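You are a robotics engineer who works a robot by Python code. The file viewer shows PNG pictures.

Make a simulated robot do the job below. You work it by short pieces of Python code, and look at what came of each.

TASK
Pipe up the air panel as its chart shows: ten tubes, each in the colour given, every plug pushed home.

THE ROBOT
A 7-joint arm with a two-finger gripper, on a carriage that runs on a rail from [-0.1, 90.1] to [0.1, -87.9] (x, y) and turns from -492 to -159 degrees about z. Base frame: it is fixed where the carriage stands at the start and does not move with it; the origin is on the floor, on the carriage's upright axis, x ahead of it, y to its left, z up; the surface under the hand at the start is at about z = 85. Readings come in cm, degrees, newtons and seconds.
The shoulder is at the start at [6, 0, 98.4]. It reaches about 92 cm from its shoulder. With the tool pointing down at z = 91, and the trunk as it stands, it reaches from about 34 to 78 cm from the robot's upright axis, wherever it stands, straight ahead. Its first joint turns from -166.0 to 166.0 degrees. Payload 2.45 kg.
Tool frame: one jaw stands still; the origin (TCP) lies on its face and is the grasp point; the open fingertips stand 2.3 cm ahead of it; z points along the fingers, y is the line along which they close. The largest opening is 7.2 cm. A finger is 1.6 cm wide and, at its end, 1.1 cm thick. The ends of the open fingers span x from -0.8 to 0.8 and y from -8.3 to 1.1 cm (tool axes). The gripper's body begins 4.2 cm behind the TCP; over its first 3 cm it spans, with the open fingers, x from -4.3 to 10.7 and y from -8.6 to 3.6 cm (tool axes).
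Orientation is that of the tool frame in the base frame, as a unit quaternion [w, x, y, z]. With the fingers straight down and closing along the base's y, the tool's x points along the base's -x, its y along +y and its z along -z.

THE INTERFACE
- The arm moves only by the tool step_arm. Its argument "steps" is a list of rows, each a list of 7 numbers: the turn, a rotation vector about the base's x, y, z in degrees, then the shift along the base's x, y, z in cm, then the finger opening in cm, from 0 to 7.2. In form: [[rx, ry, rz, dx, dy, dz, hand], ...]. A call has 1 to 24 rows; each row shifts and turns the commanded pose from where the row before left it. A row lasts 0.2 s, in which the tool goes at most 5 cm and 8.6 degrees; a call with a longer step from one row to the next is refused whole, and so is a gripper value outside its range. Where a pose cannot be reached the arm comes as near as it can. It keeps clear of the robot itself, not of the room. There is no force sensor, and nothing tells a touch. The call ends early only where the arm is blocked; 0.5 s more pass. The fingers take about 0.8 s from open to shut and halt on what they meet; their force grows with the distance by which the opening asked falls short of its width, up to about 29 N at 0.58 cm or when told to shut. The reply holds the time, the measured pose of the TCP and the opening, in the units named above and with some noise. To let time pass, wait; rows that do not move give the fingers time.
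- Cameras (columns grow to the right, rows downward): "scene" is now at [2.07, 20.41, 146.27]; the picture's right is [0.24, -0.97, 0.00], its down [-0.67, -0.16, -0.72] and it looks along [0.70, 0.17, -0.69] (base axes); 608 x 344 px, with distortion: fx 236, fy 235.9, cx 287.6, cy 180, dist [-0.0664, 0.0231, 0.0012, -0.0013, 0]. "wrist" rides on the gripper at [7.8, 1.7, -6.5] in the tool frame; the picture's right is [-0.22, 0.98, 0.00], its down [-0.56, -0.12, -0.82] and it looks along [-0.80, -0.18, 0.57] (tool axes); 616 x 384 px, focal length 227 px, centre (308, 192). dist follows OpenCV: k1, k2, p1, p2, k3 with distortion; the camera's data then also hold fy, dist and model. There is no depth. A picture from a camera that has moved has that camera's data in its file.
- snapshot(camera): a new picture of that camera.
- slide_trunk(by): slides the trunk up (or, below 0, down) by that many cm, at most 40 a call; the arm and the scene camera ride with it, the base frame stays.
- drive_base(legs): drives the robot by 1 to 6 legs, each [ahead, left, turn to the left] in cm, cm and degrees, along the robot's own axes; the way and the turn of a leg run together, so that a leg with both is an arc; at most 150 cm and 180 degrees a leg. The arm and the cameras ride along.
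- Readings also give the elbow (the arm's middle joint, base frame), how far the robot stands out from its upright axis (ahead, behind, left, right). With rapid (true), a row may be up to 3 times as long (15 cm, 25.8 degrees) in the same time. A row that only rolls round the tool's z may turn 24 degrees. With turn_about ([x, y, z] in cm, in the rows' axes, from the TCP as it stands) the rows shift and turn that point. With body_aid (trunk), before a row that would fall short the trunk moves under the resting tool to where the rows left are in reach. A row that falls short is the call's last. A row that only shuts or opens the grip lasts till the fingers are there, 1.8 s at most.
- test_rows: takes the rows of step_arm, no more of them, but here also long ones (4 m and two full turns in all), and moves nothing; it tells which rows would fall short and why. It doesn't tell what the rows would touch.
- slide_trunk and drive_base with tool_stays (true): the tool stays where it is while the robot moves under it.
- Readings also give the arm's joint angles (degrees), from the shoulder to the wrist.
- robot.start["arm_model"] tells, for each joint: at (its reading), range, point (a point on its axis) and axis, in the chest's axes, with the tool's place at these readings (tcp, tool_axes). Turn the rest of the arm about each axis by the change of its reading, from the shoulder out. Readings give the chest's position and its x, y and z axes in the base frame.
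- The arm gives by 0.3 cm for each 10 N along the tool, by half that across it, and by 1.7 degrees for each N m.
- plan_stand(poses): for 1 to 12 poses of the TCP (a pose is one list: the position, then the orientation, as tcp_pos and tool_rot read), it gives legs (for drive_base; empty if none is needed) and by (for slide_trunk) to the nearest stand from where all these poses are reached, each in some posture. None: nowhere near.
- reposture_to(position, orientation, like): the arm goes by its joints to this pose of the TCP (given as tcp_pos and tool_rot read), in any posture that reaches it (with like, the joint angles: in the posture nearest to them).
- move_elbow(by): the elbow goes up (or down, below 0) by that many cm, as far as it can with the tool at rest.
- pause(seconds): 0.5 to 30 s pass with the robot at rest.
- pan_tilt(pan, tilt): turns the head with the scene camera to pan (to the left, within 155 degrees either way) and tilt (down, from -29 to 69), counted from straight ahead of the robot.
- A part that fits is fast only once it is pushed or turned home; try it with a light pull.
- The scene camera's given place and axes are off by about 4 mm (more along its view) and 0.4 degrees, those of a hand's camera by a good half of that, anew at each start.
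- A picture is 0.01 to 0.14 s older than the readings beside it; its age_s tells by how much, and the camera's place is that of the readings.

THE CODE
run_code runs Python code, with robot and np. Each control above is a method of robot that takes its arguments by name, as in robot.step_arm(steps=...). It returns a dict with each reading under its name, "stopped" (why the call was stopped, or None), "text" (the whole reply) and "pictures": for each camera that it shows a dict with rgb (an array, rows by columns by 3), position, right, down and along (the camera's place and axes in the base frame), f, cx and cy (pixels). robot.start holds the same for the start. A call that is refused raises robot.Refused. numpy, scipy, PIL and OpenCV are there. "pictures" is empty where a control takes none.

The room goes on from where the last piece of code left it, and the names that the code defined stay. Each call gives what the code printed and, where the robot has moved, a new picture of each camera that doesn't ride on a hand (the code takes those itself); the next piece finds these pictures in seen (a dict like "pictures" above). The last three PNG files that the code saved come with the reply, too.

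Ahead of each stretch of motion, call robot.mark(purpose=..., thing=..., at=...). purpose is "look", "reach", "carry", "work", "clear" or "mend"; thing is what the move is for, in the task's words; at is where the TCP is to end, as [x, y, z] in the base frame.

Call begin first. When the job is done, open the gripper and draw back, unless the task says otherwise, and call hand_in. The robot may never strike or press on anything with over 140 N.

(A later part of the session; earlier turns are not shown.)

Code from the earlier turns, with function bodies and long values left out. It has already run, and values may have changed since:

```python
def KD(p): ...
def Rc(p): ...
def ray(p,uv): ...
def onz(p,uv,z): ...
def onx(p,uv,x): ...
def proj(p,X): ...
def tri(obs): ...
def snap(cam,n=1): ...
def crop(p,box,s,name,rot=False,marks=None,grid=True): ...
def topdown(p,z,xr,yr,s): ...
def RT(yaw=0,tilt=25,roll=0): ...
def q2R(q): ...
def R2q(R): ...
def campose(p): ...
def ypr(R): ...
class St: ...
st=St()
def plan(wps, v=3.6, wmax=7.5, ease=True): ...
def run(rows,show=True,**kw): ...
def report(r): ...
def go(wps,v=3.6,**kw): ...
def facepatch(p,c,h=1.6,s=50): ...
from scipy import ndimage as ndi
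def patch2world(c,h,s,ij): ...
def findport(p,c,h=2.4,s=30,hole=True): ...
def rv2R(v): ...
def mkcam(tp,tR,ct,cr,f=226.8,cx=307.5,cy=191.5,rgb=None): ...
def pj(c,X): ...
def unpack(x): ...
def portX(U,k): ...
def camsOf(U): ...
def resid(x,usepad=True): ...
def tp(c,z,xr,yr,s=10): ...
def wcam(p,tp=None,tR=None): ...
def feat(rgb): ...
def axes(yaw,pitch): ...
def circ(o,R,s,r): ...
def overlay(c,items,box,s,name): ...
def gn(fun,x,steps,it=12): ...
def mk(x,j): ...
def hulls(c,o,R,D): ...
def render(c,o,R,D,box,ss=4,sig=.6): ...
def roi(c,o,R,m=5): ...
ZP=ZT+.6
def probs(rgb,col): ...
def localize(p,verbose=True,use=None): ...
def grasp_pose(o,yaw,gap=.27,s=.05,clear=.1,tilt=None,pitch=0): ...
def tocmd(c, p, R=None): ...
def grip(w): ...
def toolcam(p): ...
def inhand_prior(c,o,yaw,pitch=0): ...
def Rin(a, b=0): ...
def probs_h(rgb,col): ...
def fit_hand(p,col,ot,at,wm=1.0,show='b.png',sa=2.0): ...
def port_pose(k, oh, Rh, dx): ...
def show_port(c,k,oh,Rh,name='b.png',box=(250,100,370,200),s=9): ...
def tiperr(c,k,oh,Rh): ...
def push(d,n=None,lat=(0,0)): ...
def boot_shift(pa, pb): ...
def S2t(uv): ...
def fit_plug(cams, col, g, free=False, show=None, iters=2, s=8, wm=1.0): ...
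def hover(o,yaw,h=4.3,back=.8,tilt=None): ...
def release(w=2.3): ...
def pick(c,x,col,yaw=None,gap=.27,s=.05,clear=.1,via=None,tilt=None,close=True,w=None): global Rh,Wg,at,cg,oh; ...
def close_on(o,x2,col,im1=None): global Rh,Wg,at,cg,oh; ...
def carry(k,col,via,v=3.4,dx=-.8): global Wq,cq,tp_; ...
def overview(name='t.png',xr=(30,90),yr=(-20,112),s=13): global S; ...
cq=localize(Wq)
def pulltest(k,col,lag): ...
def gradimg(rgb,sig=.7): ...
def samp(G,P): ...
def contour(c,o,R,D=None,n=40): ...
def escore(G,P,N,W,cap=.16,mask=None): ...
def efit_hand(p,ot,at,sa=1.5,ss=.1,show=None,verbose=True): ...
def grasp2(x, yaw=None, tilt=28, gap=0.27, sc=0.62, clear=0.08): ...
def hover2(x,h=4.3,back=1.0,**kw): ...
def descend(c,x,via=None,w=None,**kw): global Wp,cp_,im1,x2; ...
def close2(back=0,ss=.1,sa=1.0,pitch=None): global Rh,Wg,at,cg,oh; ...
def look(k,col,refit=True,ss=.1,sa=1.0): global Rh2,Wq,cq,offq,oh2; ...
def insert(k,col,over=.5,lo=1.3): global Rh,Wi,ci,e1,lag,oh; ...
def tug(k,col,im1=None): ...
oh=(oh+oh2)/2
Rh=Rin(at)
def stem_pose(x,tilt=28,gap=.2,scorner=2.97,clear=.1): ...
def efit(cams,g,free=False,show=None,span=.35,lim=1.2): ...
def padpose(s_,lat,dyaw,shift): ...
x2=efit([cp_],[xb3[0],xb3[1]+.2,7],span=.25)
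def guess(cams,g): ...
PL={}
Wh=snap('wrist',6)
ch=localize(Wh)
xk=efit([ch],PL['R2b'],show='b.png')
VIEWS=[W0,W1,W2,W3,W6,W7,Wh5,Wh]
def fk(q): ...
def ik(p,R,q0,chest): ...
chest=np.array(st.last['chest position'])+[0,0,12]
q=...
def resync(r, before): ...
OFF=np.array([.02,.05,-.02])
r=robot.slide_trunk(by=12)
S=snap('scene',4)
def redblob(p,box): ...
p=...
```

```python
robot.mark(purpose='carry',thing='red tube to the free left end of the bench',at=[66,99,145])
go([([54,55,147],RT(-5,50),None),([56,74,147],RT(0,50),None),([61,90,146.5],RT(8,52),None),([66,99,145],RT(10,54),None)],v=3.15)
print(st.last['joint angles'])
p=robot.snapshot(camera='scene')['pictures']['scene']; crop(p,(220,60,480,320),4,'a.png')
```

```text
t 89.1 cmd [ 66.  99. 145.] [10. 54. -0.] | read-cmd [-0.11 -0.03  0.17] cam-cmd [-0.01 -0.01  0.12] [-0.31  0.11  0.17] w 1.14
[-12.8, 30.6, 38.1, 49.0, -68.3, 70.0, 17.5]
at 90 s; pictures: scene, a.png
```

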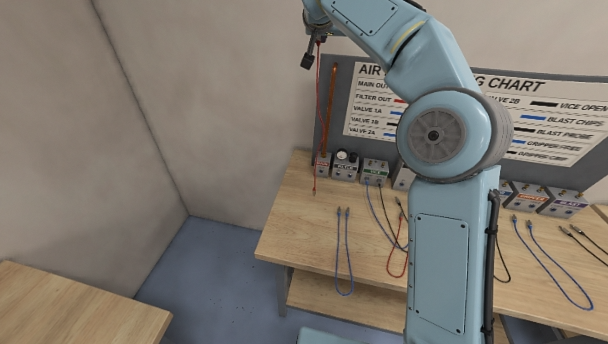

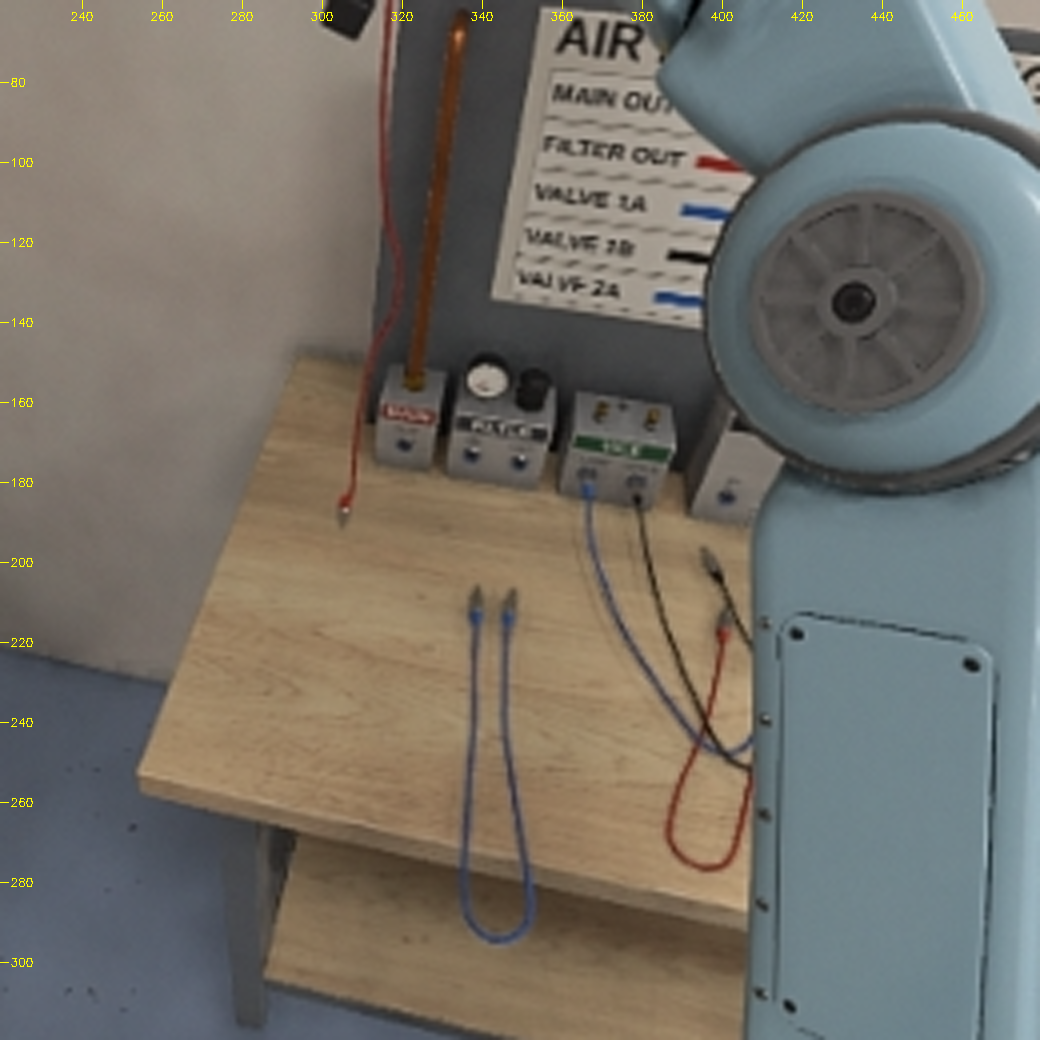

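```python
carry('FIN','red',[([64.5,99,140],RT(10,52)),([58,99.5,136],RT(10,49)),([51,100,129],RT(10,45)),([48,99,119],RT(8,38)),([52,94.5,107],RT(4,31)),([64,89.5,96.5],RT(0,28))],v=3.2)
print(st.last['joint angles'])
overview(xr=(30,88),yr=(50,112),s=20)
```

```text
t 96.2 cmd [76.38 88.04 90.92] [ 0.18 26.73  0.  ] | read-cmd [-0.23  0.11  0.09] cam-cmd [-0.08 -0.03  0.09] [-0.25  0.26  0.1 ] w 1.14
loc ['MAIN', 'FOUT'] d [ 0.02  0.24 -0.11 -0.01  0.    0.01] res [-0. -0.  0.  0.] | act-cmd [-0.06  0.2  -0.02] [-0.24  0.25  0.1 ]
ehand [-0.05  0.01  0.02 -0.84 -0.27] -161.7 o [ 0.84 -0.72  1.83] tip [-2.33 -0.74  3.37]
tip-port [-0.93  0.14  0.09] yaw,pitch [-0.33  1.09]
[-1.6, 66.5, 30.6, 68.2, -74.2, 41.4, 47.5]
at 96 s; pictures: scene, b.png, t.png
```

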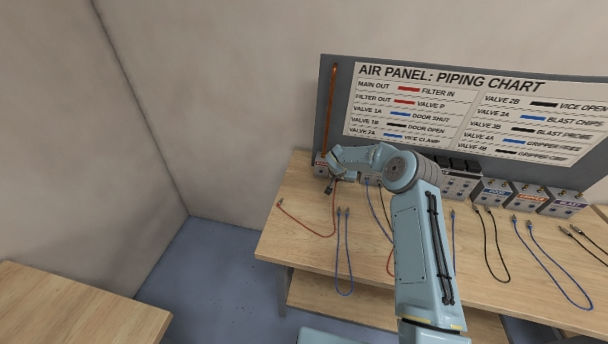

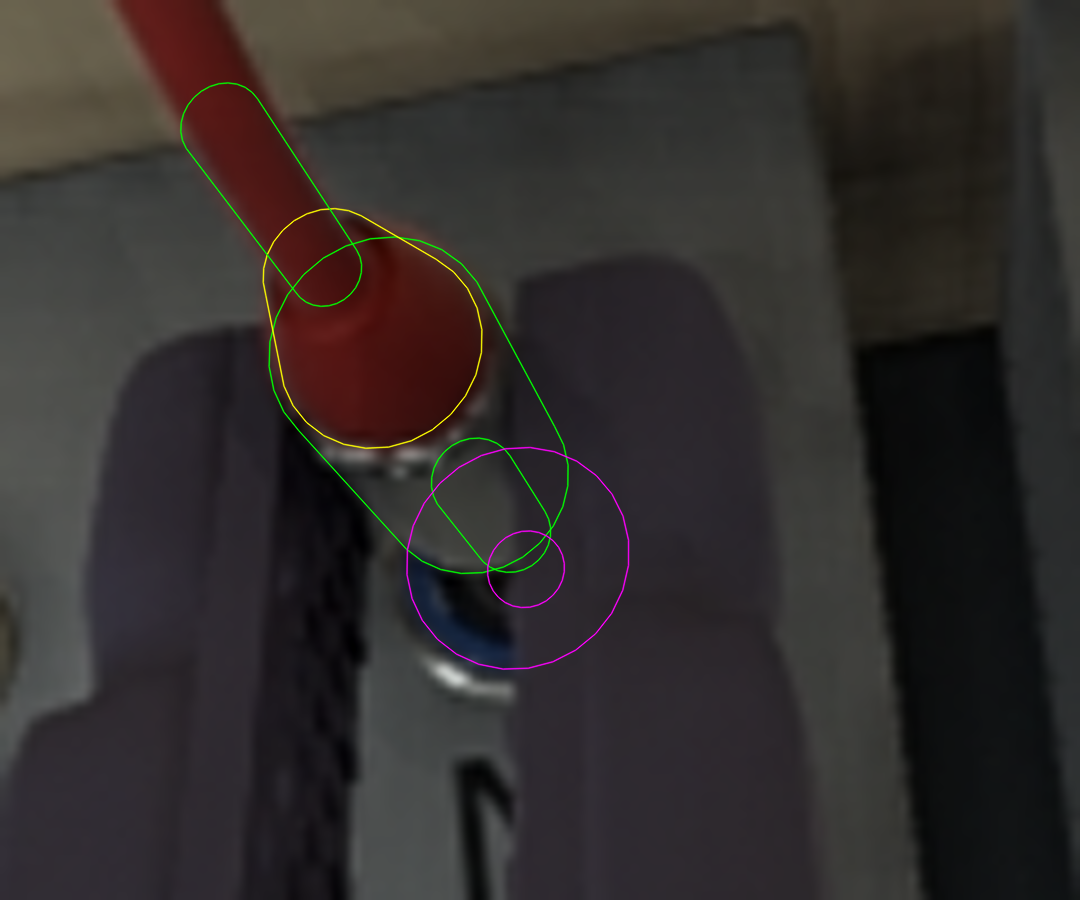

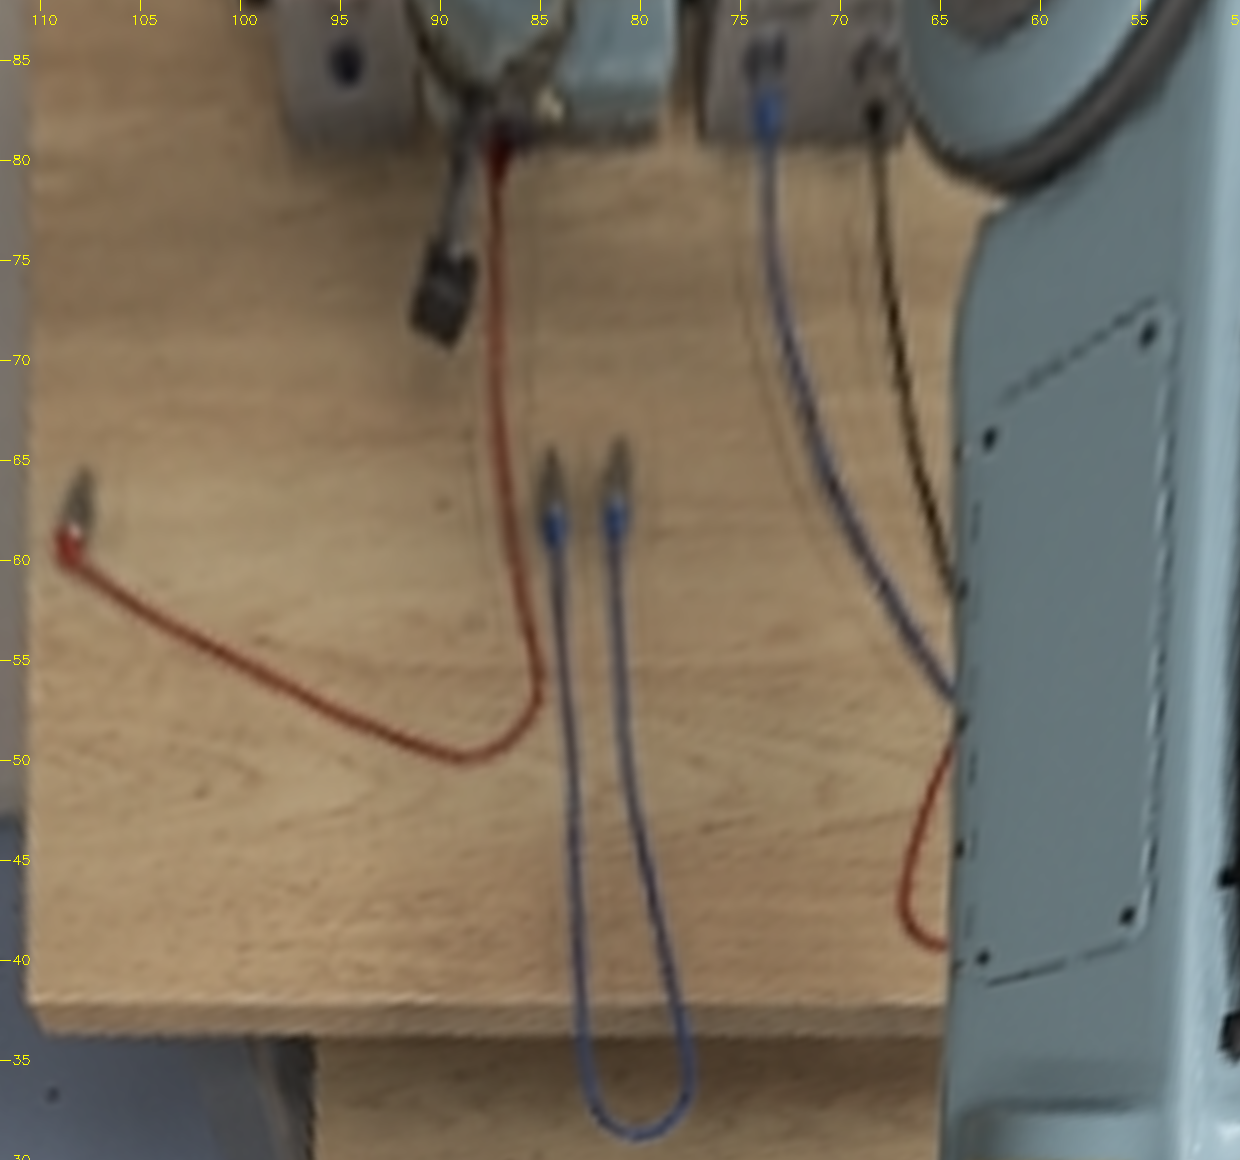

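```python
def redpos(n=6):
    p=snap('scene',n); a,b,l=feat(p['rgb']); x0,y0,x1,y1=268,192,290,210
    w=np.clip(b[y0:y1,x0:x1]-.11,0,1)**2; V,Uu=np.mgrid[y0:y1,x0:x1]
    return onz(p,((w*Uu).sum()/w.sum(),(w*V).sum()/w.sum()),ZP),p
q0,p0=redpos(); print(q0)
oh[1]=-.71
e=tiperr(cq,'FIN',oh,Rh)
robot.mark(purpose='work',thing='red tube plug into FILTER IN',at=[78.8,88.1,90.9])
run([[0,0,0,.5,-e[1],-e[2],0],[0,0,0,.5,0,0,0]])
q1,p1=redpos(); print(q1,q1-q0)
look('FIN','red')
crop(p1,(250,170,350,260),9,'a.png')
```

```text
[ 60.29 108.48  85.48]
tip-port [-0.87  0.16  0.02] yaw,pitch [-0.24  0.25]
t 97.2 cmd [77.38 87.88 90.9 ] [ 0.18 26.73  0.  ] | read-cmd [-0.15  0.07  0.07] cam-cmd [-0.08  0.08  0.04] [-0.27  0.34  0.12] w 1.14
[ 60.38 108.64  85.48] [0.1  0.16 0.  ]
loc ['MAIN', 'FOUT'] d [ 0.11  0.1  -0.03 -0.03 -0.    0.02] res [-0.  -0.1  0.1  0.1] | act-cmd [0.03 0.18 0.01] [-0.26  0.34  0.09]
ehand [-0.05 -0.01  0.02 -0.92 -0.23] -166.7 o [ 0.84 -0.72  1.83] tip [-2.33 -0.74  3.36]
tip-port [ 0.17 -0.04  0.11] yaw,pitch [-0.31  1.26]
at 97 s; pictures: scene, b.png, a.png
```

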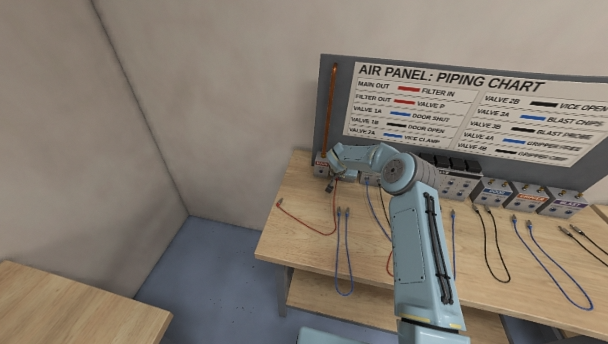

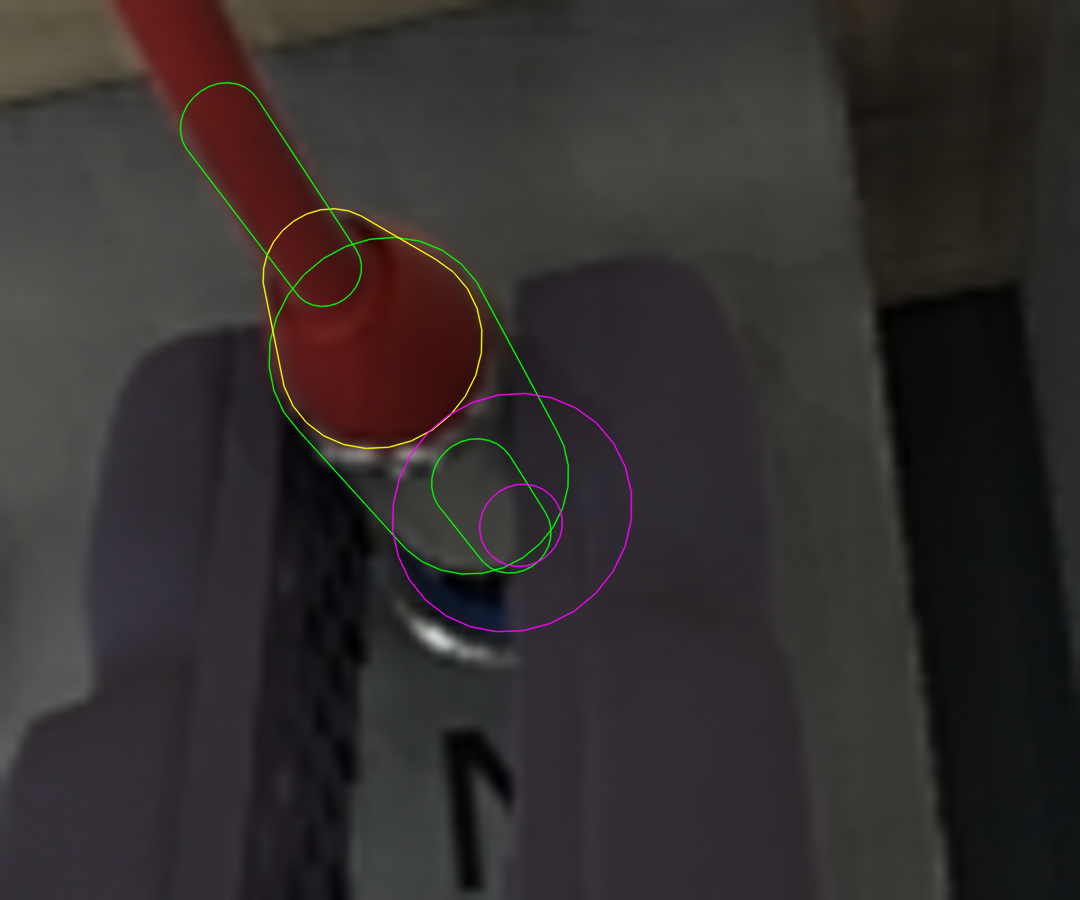

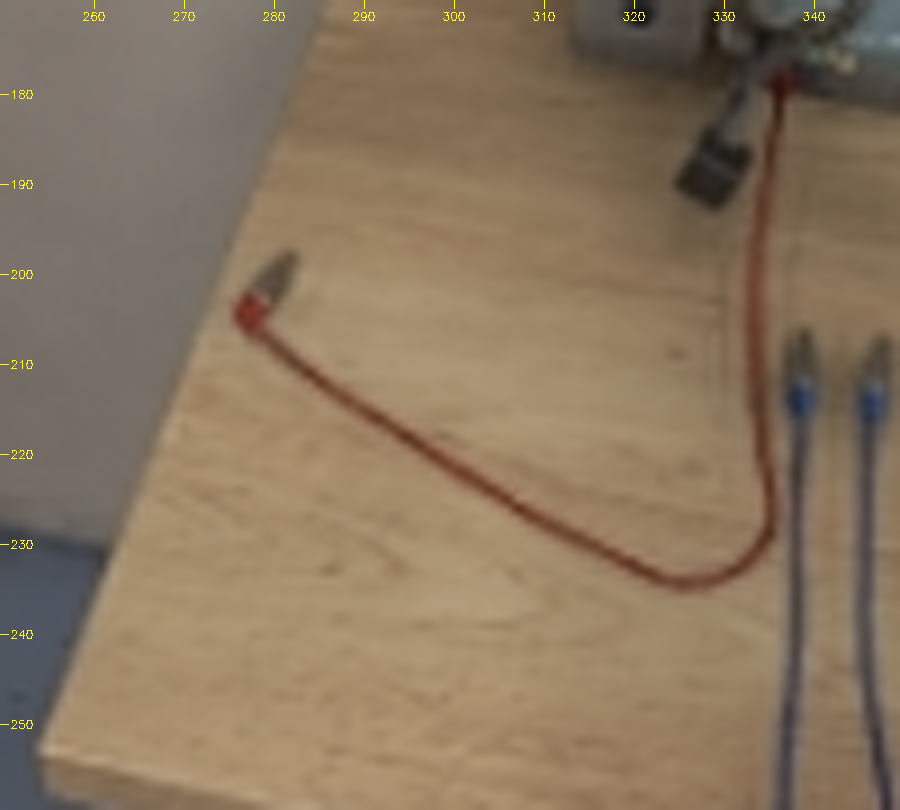

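```python
def goto_hover(g,thing,via,col=None,rel=True,h=4.5,back=1.2,show=True,lim=1.2,span=.35,**kw):
    global Wh,ch,xk
    hp,hR=hover2(g,h=h,back=back,**kw)
    w=release() if rel else []
    robot.mark(purpose='reach',thing=thing,at=(hp+[back,0,-h]).round(1).tolist())
    go(w+[(p,R,None) for p,R in via]+[(hp-OFF,hR,None)])
    Wh=snap('wrist',6); ch=localize(Wh); VIEWS.append(Wh)
    xk=efit([ch],g,lim=lim,span=span)
    im=overlay(ch,[(np.array([xk[0],xk[1],xk[3]]),axes(xk[2],0))],(0,0,616,260),3,'a.png')
OFF=np.array([-.02,.17,-.01])
if insert('FIN','red'):
    q2,_=redpos(); print(q2)
    goto_hover([q2[0]+.95,q2[1]-.1,-14],'red tube plug (for MAIN OUT)',[([70,97,97],RT(-5,28)),([62,107,95],RT(-12,28))])
```

```text
tip-port [ 0.22 -0.02  0.03] yaw,pitch [-0.26  0.34]
tip-port [ 1.52 -0.02 -0.01] yaw,pitch [-0.5  -0.35]
ehand [-0.08 -0.01  0.03 -0.49 -0.28] -171.9 o [ 0.86 -0.72  1.81] tip [-2.3  -0.73  3.37]
lag 0.45 tilt change -0.69 n ports 2
tip-port [ 1.52 -0.02  0.  ] yaw,pitch [-0.18  0.46]
HOME
[ 60.39 108.75  85.48]
t 102.5 cmd [ 60.28 109.7   91.85] [-14.  28.   0.] | read-cmd [-0.15 -0.    0.18] cam-cmd [-0.    0.11  0.17] [-0.01 -0.01  0.1 ] w 2.32
loc ['MAIN', 'FOUT'] d [ 0.05  0.11 -0.04  0.04  0.01  0.04] res [ 0.1  0.1 -0.  -0.2] | act-cmd [0.04 0.22 0.13] [ 0.03 -0.03  0.13]
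efit [ 60.8  109.06 -13.77  85.48   0.  ] -188.9
at 103 s; pictures: scene, i.png, a.png
```

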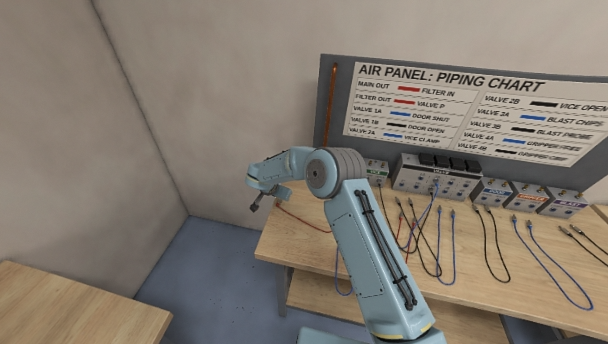

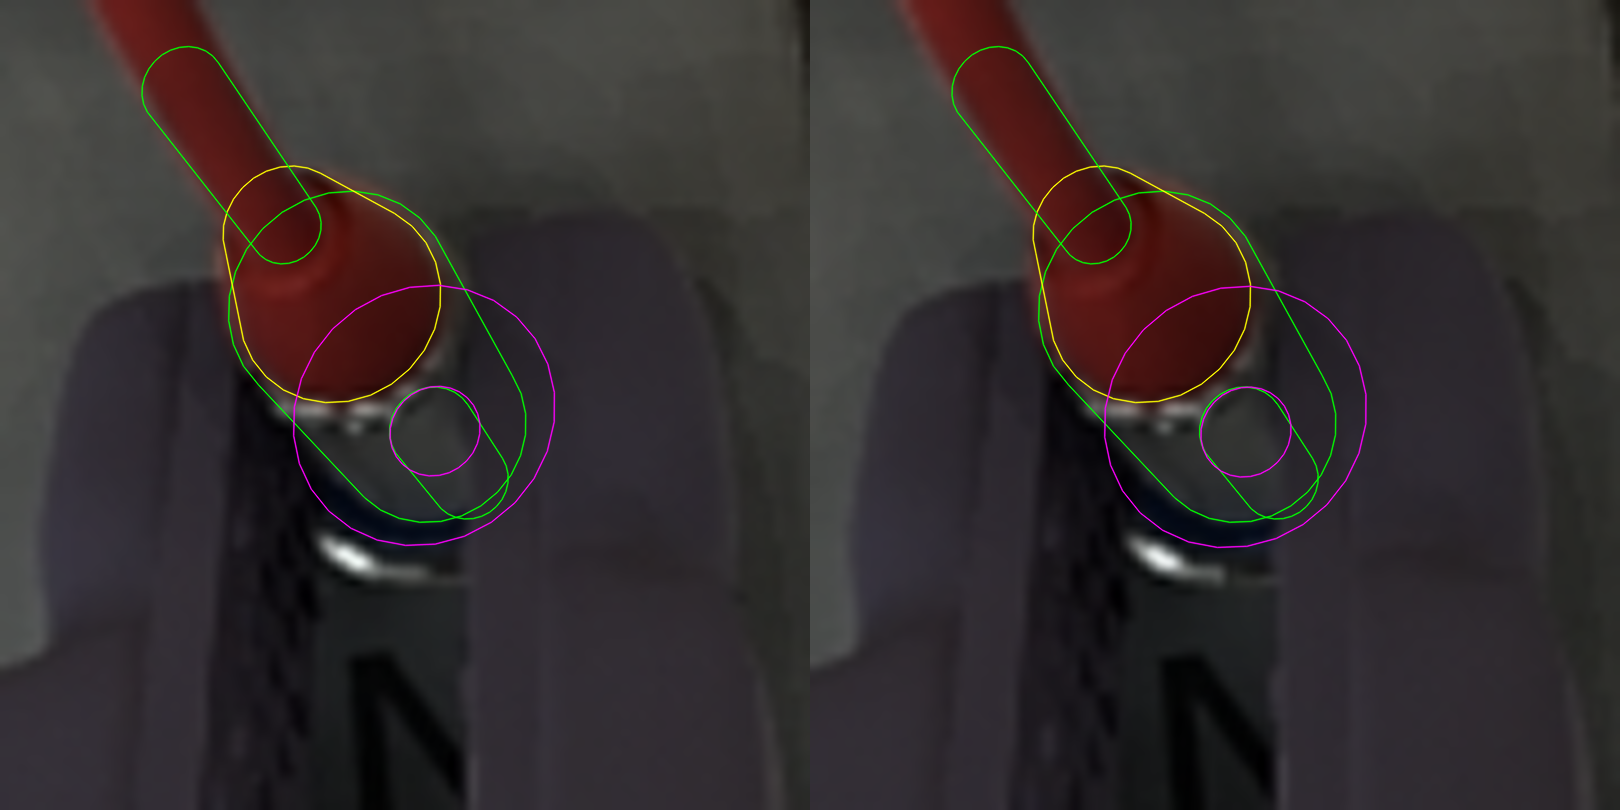

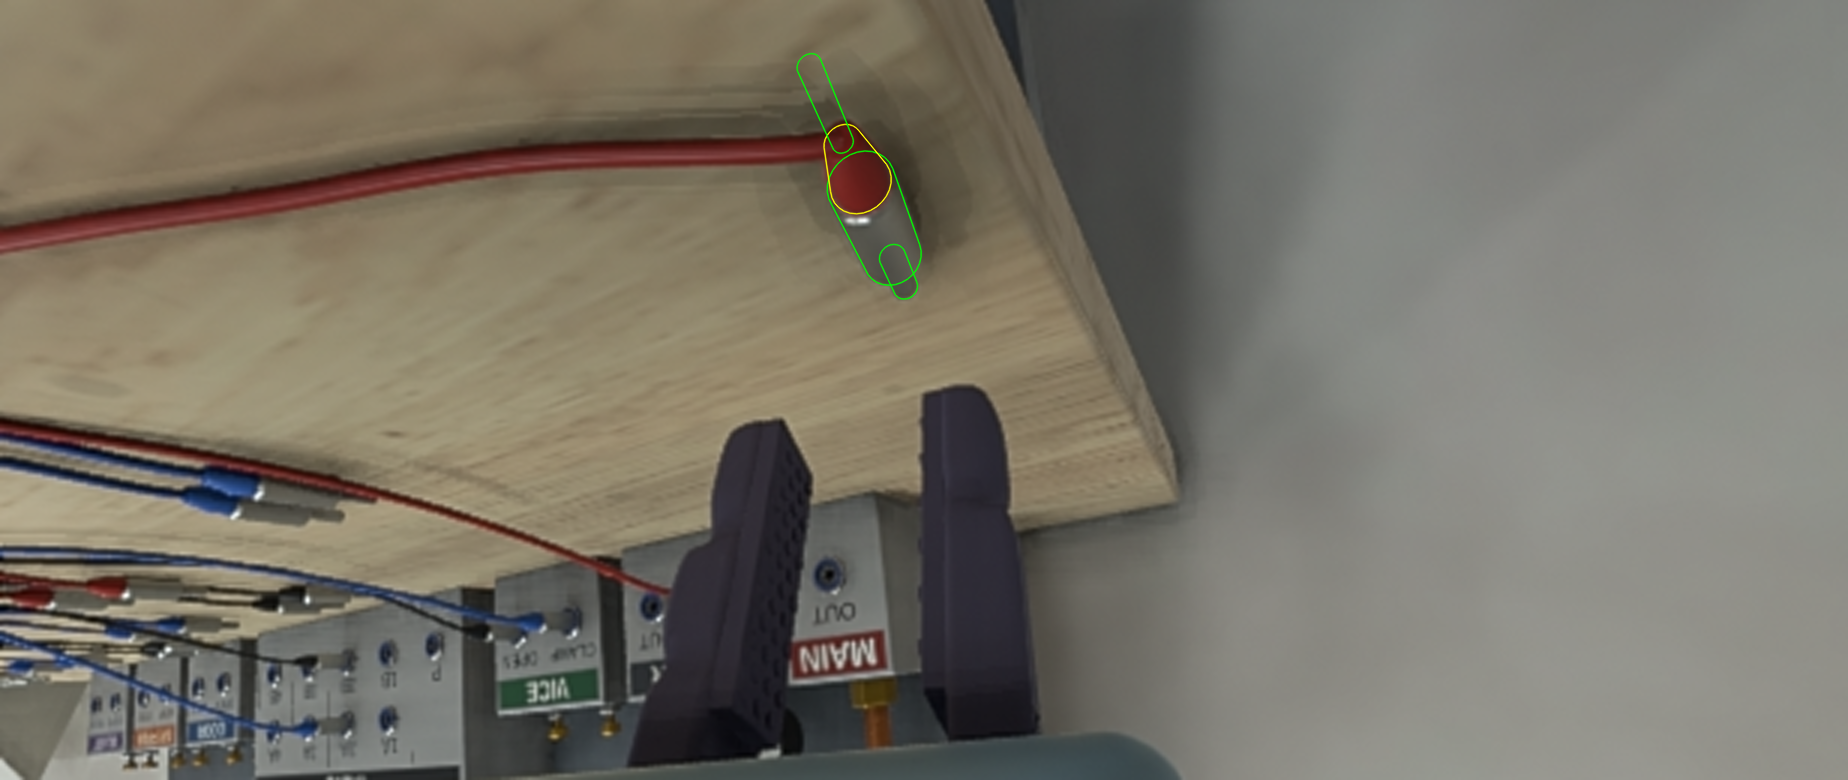

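```python
def take(ss=.04,back=0,**kw):
    global x2
    if not descend(ch,xk,**kw): print('NOT CLOSED'); return False
    x2[:2]=(x2[:2]+xk[:2])/2; x2[3]=(x2[3]+xk[3])/2
    ok=close2(ss=ss,back=back,sa=.6)
    oh[1]=(oh[1]-.70)/2
    return ok
if take():
    carry('MAIN','red',[(st.p+[.3,0,2.5],None),([66,107.5,94],RT(-8,28)),([70,101,94],RT(0,28))],v=3)
    overview(xr=(30,88),yr=(50,112),s=16)
```

```text
grasp [ 60.88 109.99  87.34] body corner x 63.37
efit [ 60.91 108.98 -13.55  85.36   0.89] -347.5
before closing: plug in tool [ 0.7  -0.93  1.81] finger corner over table 0.03
t 104.7 cmd [ 60.84 109.77  87.22] [-13.8   28.03  -0.13] | read-cmd [-0.09  0.03  0.17] cam-cmd [-0.14  0.05  0.16] [-0.16  0.47  0.3 ] w 1.14
ehand [-0.05 -0.07 -0.02 -0.74 -0.01] -136.5 o [ 0.68 -0.77  1.88] tip [-2.44 -0.77  3.52]
t 107.4 cmd [76.27 95.36 90.85] [ 0.01 27.75 -0.  ] | read-cmd [-0.17  0.07  0.06] cam-cmd [-0.18  0.18  0.  ] [-0.36  0.34  0.22] w 1.14
loc ['FOUT'] d [ 0.11  0.09  0.01  0.   -0.    0.02] res [0. 0.] | act-cmd [-0.06  0.27  0.01] [-0.34  0.34  0.22]
ehand [-0.05 -0.02  0.02 -1.05 -0.2 ] -155.1 o [ 0.71 -0.75  1.84] tip [-2.43 -0.77  3.42]
tip-port [-0.88  0.06  0.12] yaw,pitch [-0.54  1.39]
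at 107 s; pictures: scene, g.png, b.png, t.png
```

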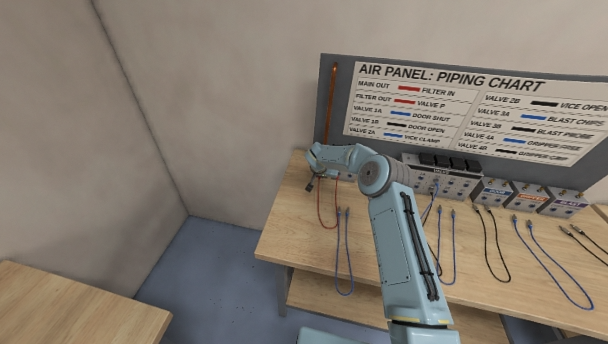

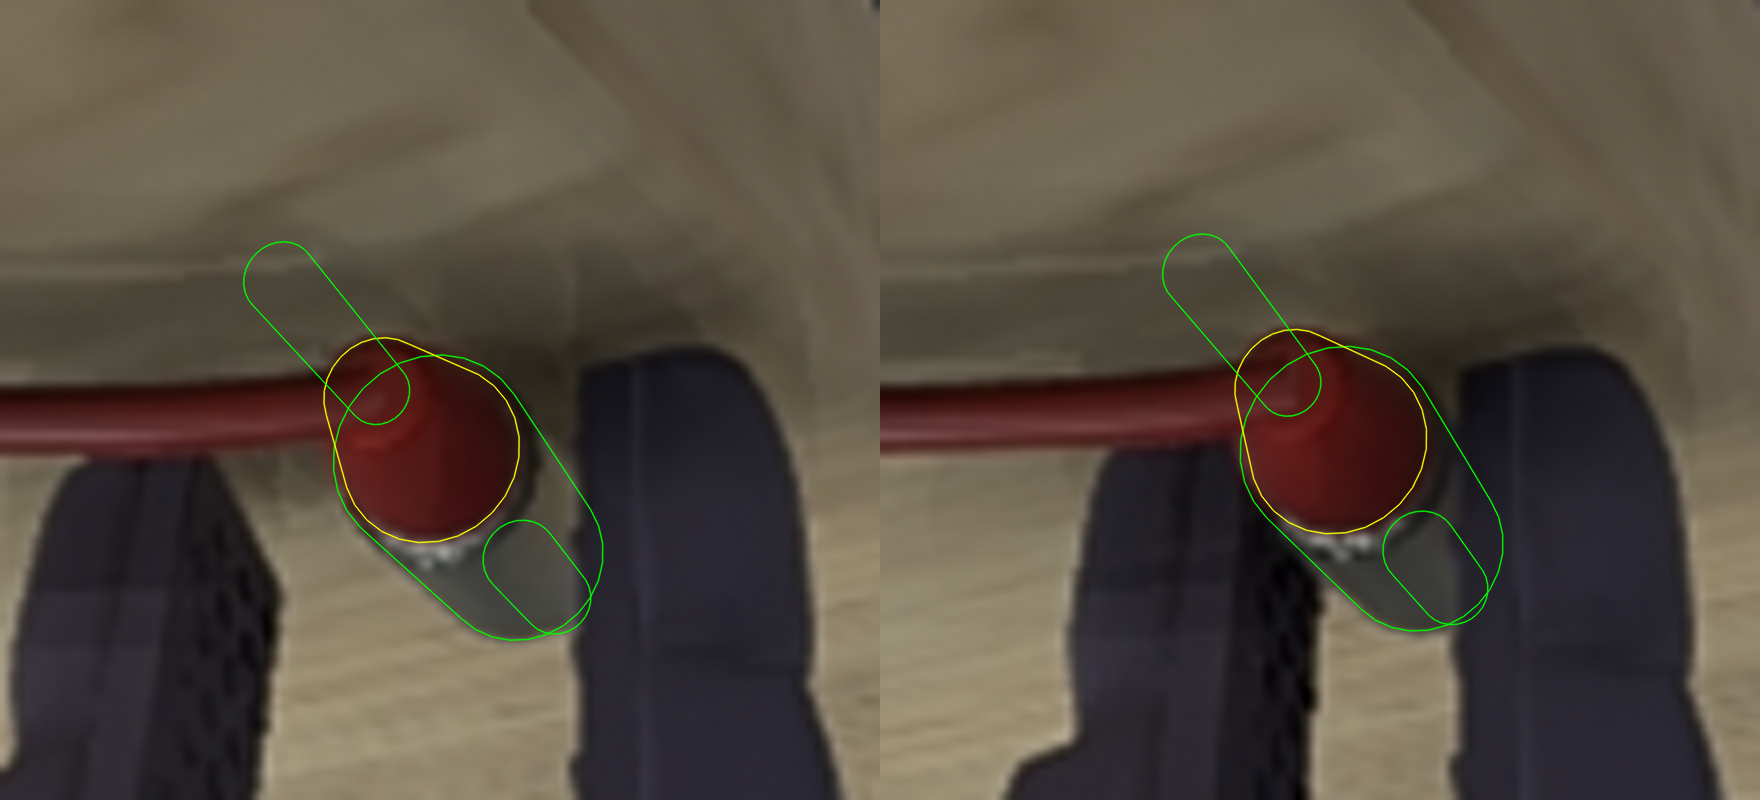

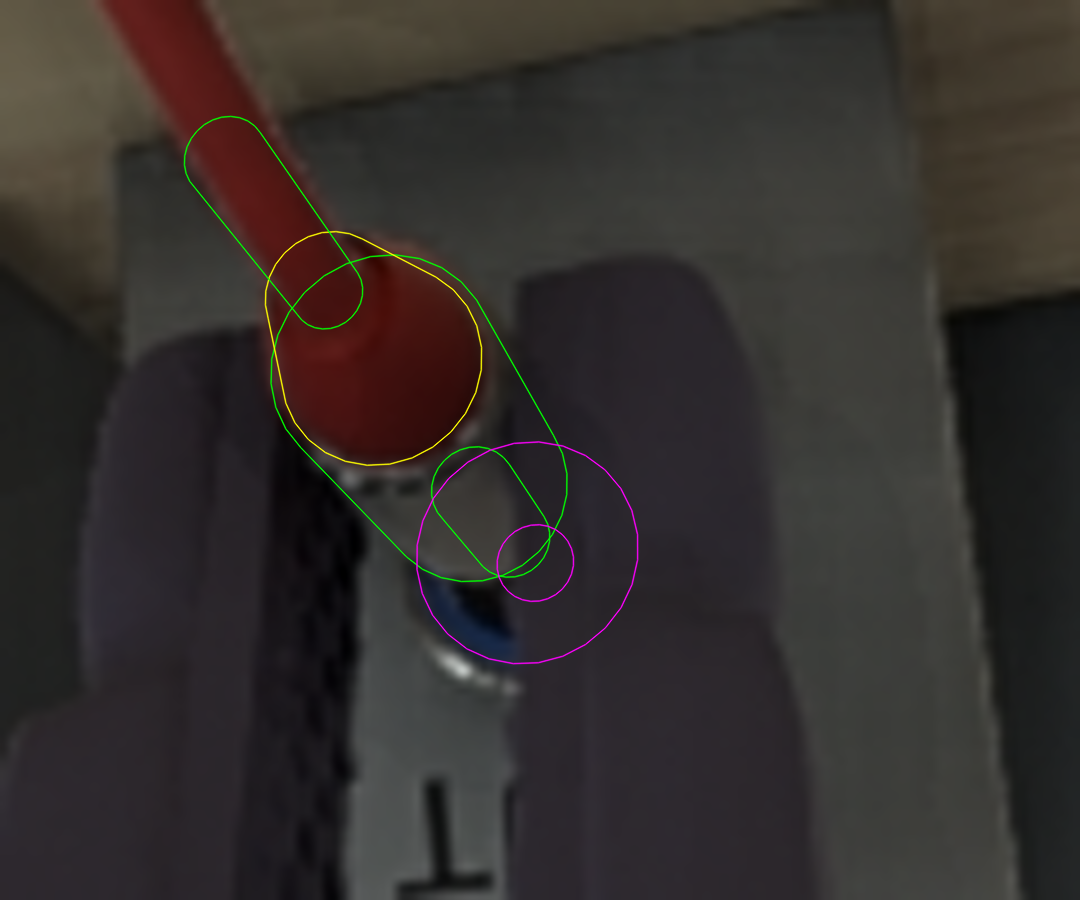

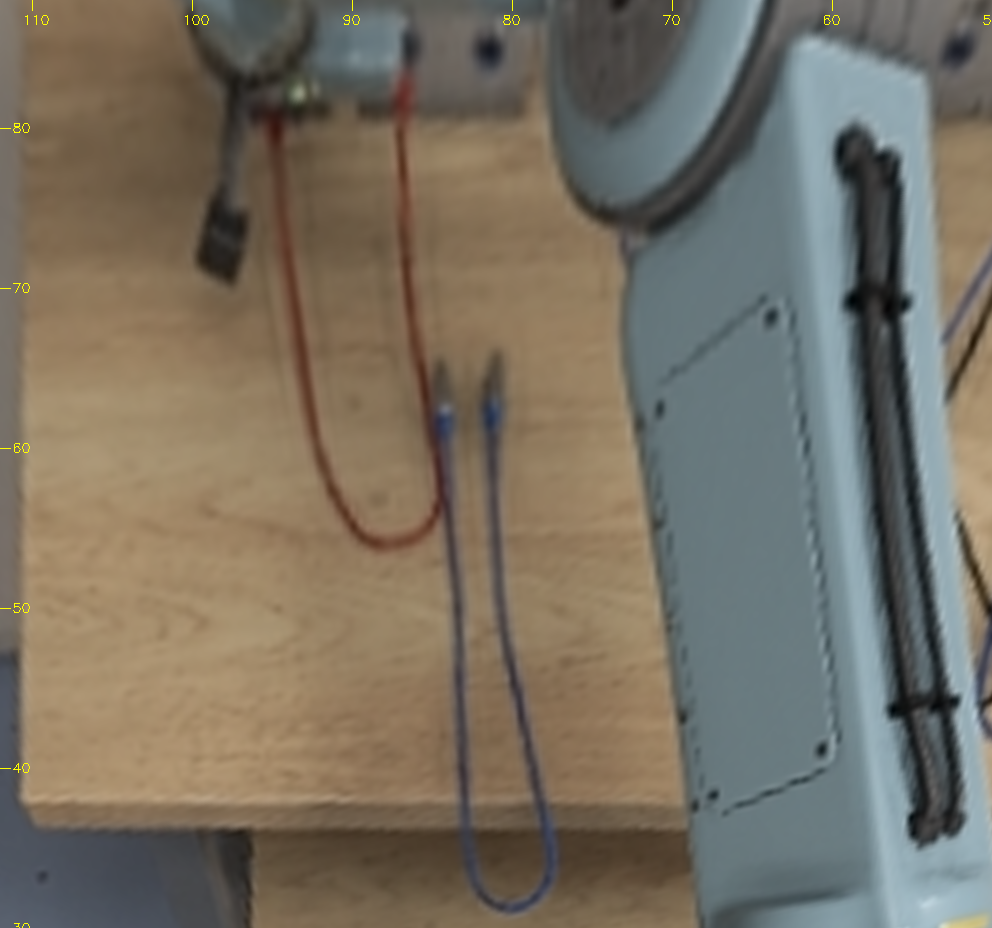

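```python
insert('MAIN','red',over=.62)
overview(xr=(30,88),yr=(-20,112),s=13)
```

```text
tip-port [-0.83  0.09  0.04] yaw,pitch [-0.34  0.34]
tip-port [ 1.62 -0.09 -0.08] yaw,pitch [-0.28 -0.47]
ehand [-0.07 -0.02  0.02 -0.99 -0.37] -168.7 o [ 0.73 -0.75  1.82] tip [-2.42 -0.78  3.41]
lag 0.47 tilt change -0.81 n ports 1
tip-port [ 1.68 -0.15 -0.09] yaw,pitch [-0.05  0.15]
HOME
at 109 s; pictures: scene, i.png, t.png
```

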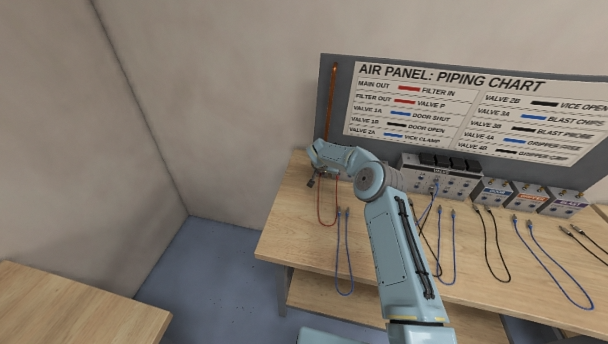

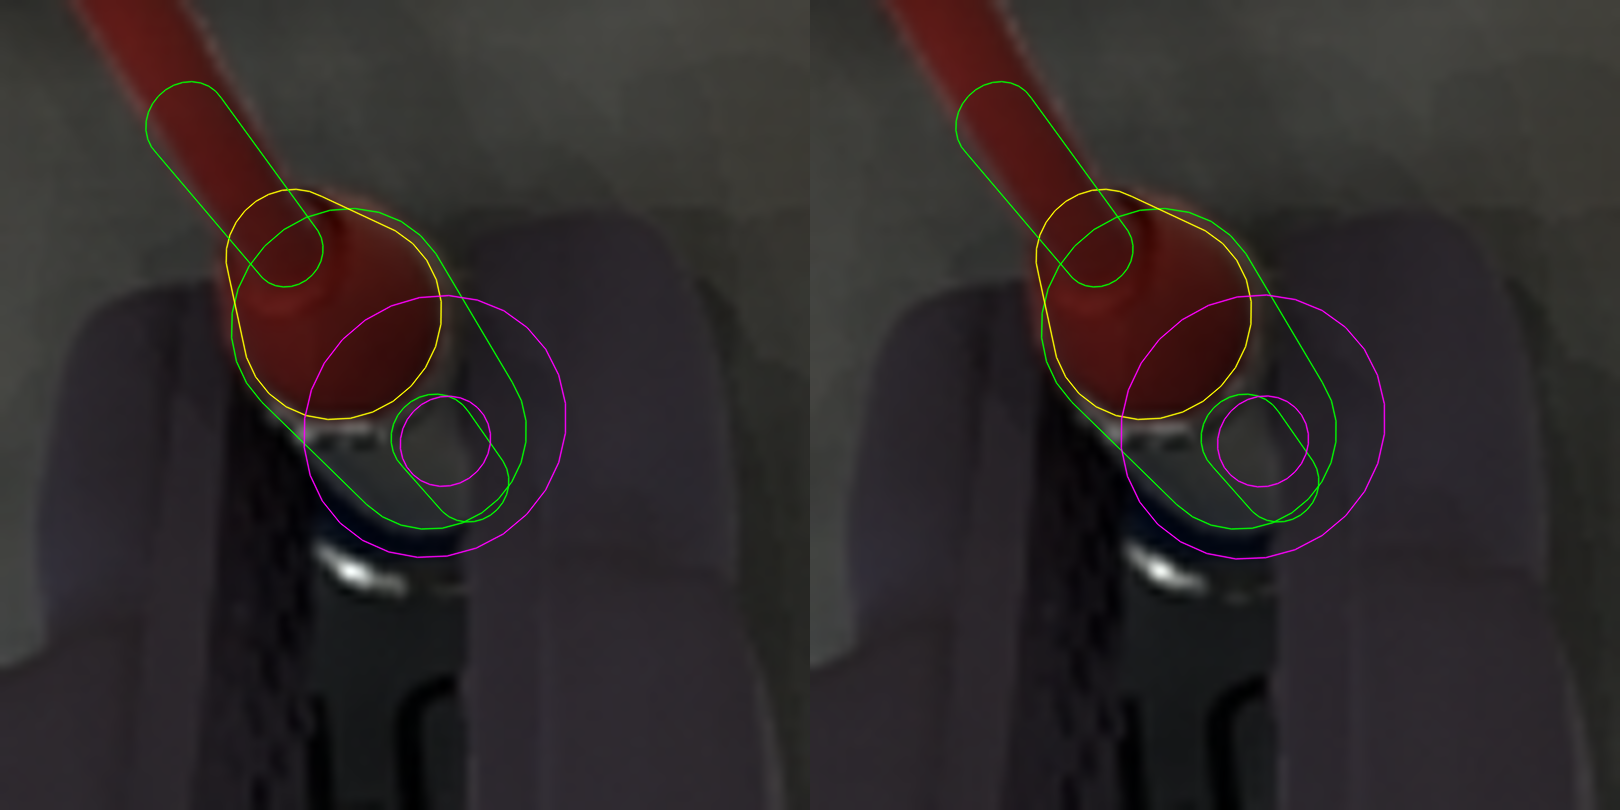

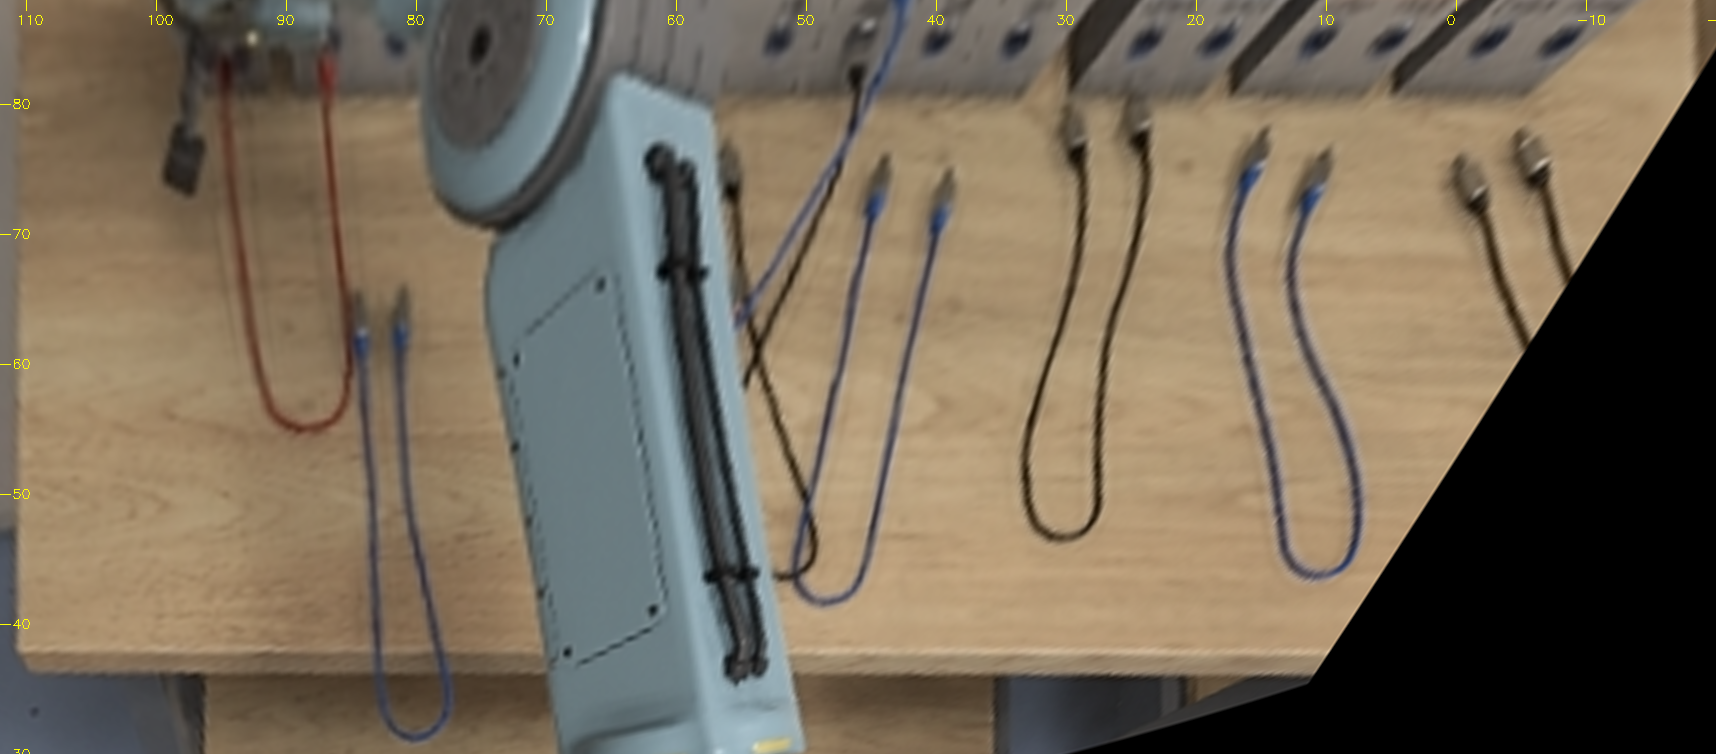

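```python
w=release()
go(w+[([70,92,101],RT(4,28),None)])
robot.mark(purpose='reach',thing='black tube plug (for VALVE 4B)',at=[76.0,30.5,87.4])
r=robot.drive_base(legs=[[0,-49,0]]); OFF=np.array([.02,.08,-.02]); resync(r,None)
Wv=snap('wrist',6); cv_=localize(Wv); VIEWS.append(Wv); OFF=cv_['tp']-st.p
crop(Wv,(0,0,616,260),3,'b.png')
goto_hover(PL['K3a'],'black tube plug (for VALVE 4B)',[([72,33,96],RT(9,28))],rel=False)
overview(xr=(30,88),yr=(-20,100),s=14)
```

```text
t 111.7 cmd [ 70.  92. 101.] [ 4. 28. -0.] | read-cmd [-0.26 -0.03  0.17] cam-cmd [-0.1   0.14  0.  ] [-0.36 -0.01  0.33] w 2.26
114.9 base [-0.4, 20.88, 0.5] cmd [ 69.83  43.73 101.12] [ 4.05 27.93  0.32] stopped None
loc ['P', '1B', '1A', '3B', '3A', '4B', '4A', 'DOPEN', 'SHUT'] d [-0.05 -0.01 -0.09 -0.06  0.04 -0.04] res [-0.1 -0.1 -0.   0.  -0.  -0.  -0.1 -0.1  0.2 -0.   0.  -0.   0.1  0.7 -0.1  0.  -0.  -0.1] | act-cmd [ 0.01  0.06 -0.12] [-0.04 -0.04 -0.06]
t 116.8 cmd [74.83 30.17 91.96] [11.24 28.    0.  ] | read-cmd [ 0.07 -0.22 -0.02] cam-cmd [ 0.13 -0.03 -0.09] [-0.14 -0.16 -0.03] w 2.26
loc ['3B', '3A', '4B', '4A', 'SHUT', 'GRIP', 'FREE'] d [ 0.   -0.12 -0.06 -0.02  0.01  0.03] res [-0.  -0.1  0.   0.  -0.  -0.  -0.   0.1  0.1 -0.1 -0.3  0.1  0.1 -0. ] | act-cmd [ 0.13 -0.15 -0.15] [-0.11 -0.17 -0.05]
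efit [76.38 29.59 12.5  85.48  0.  ] -145.6
at 117 s; pictures: scene, b.png, a.png, t.png
```

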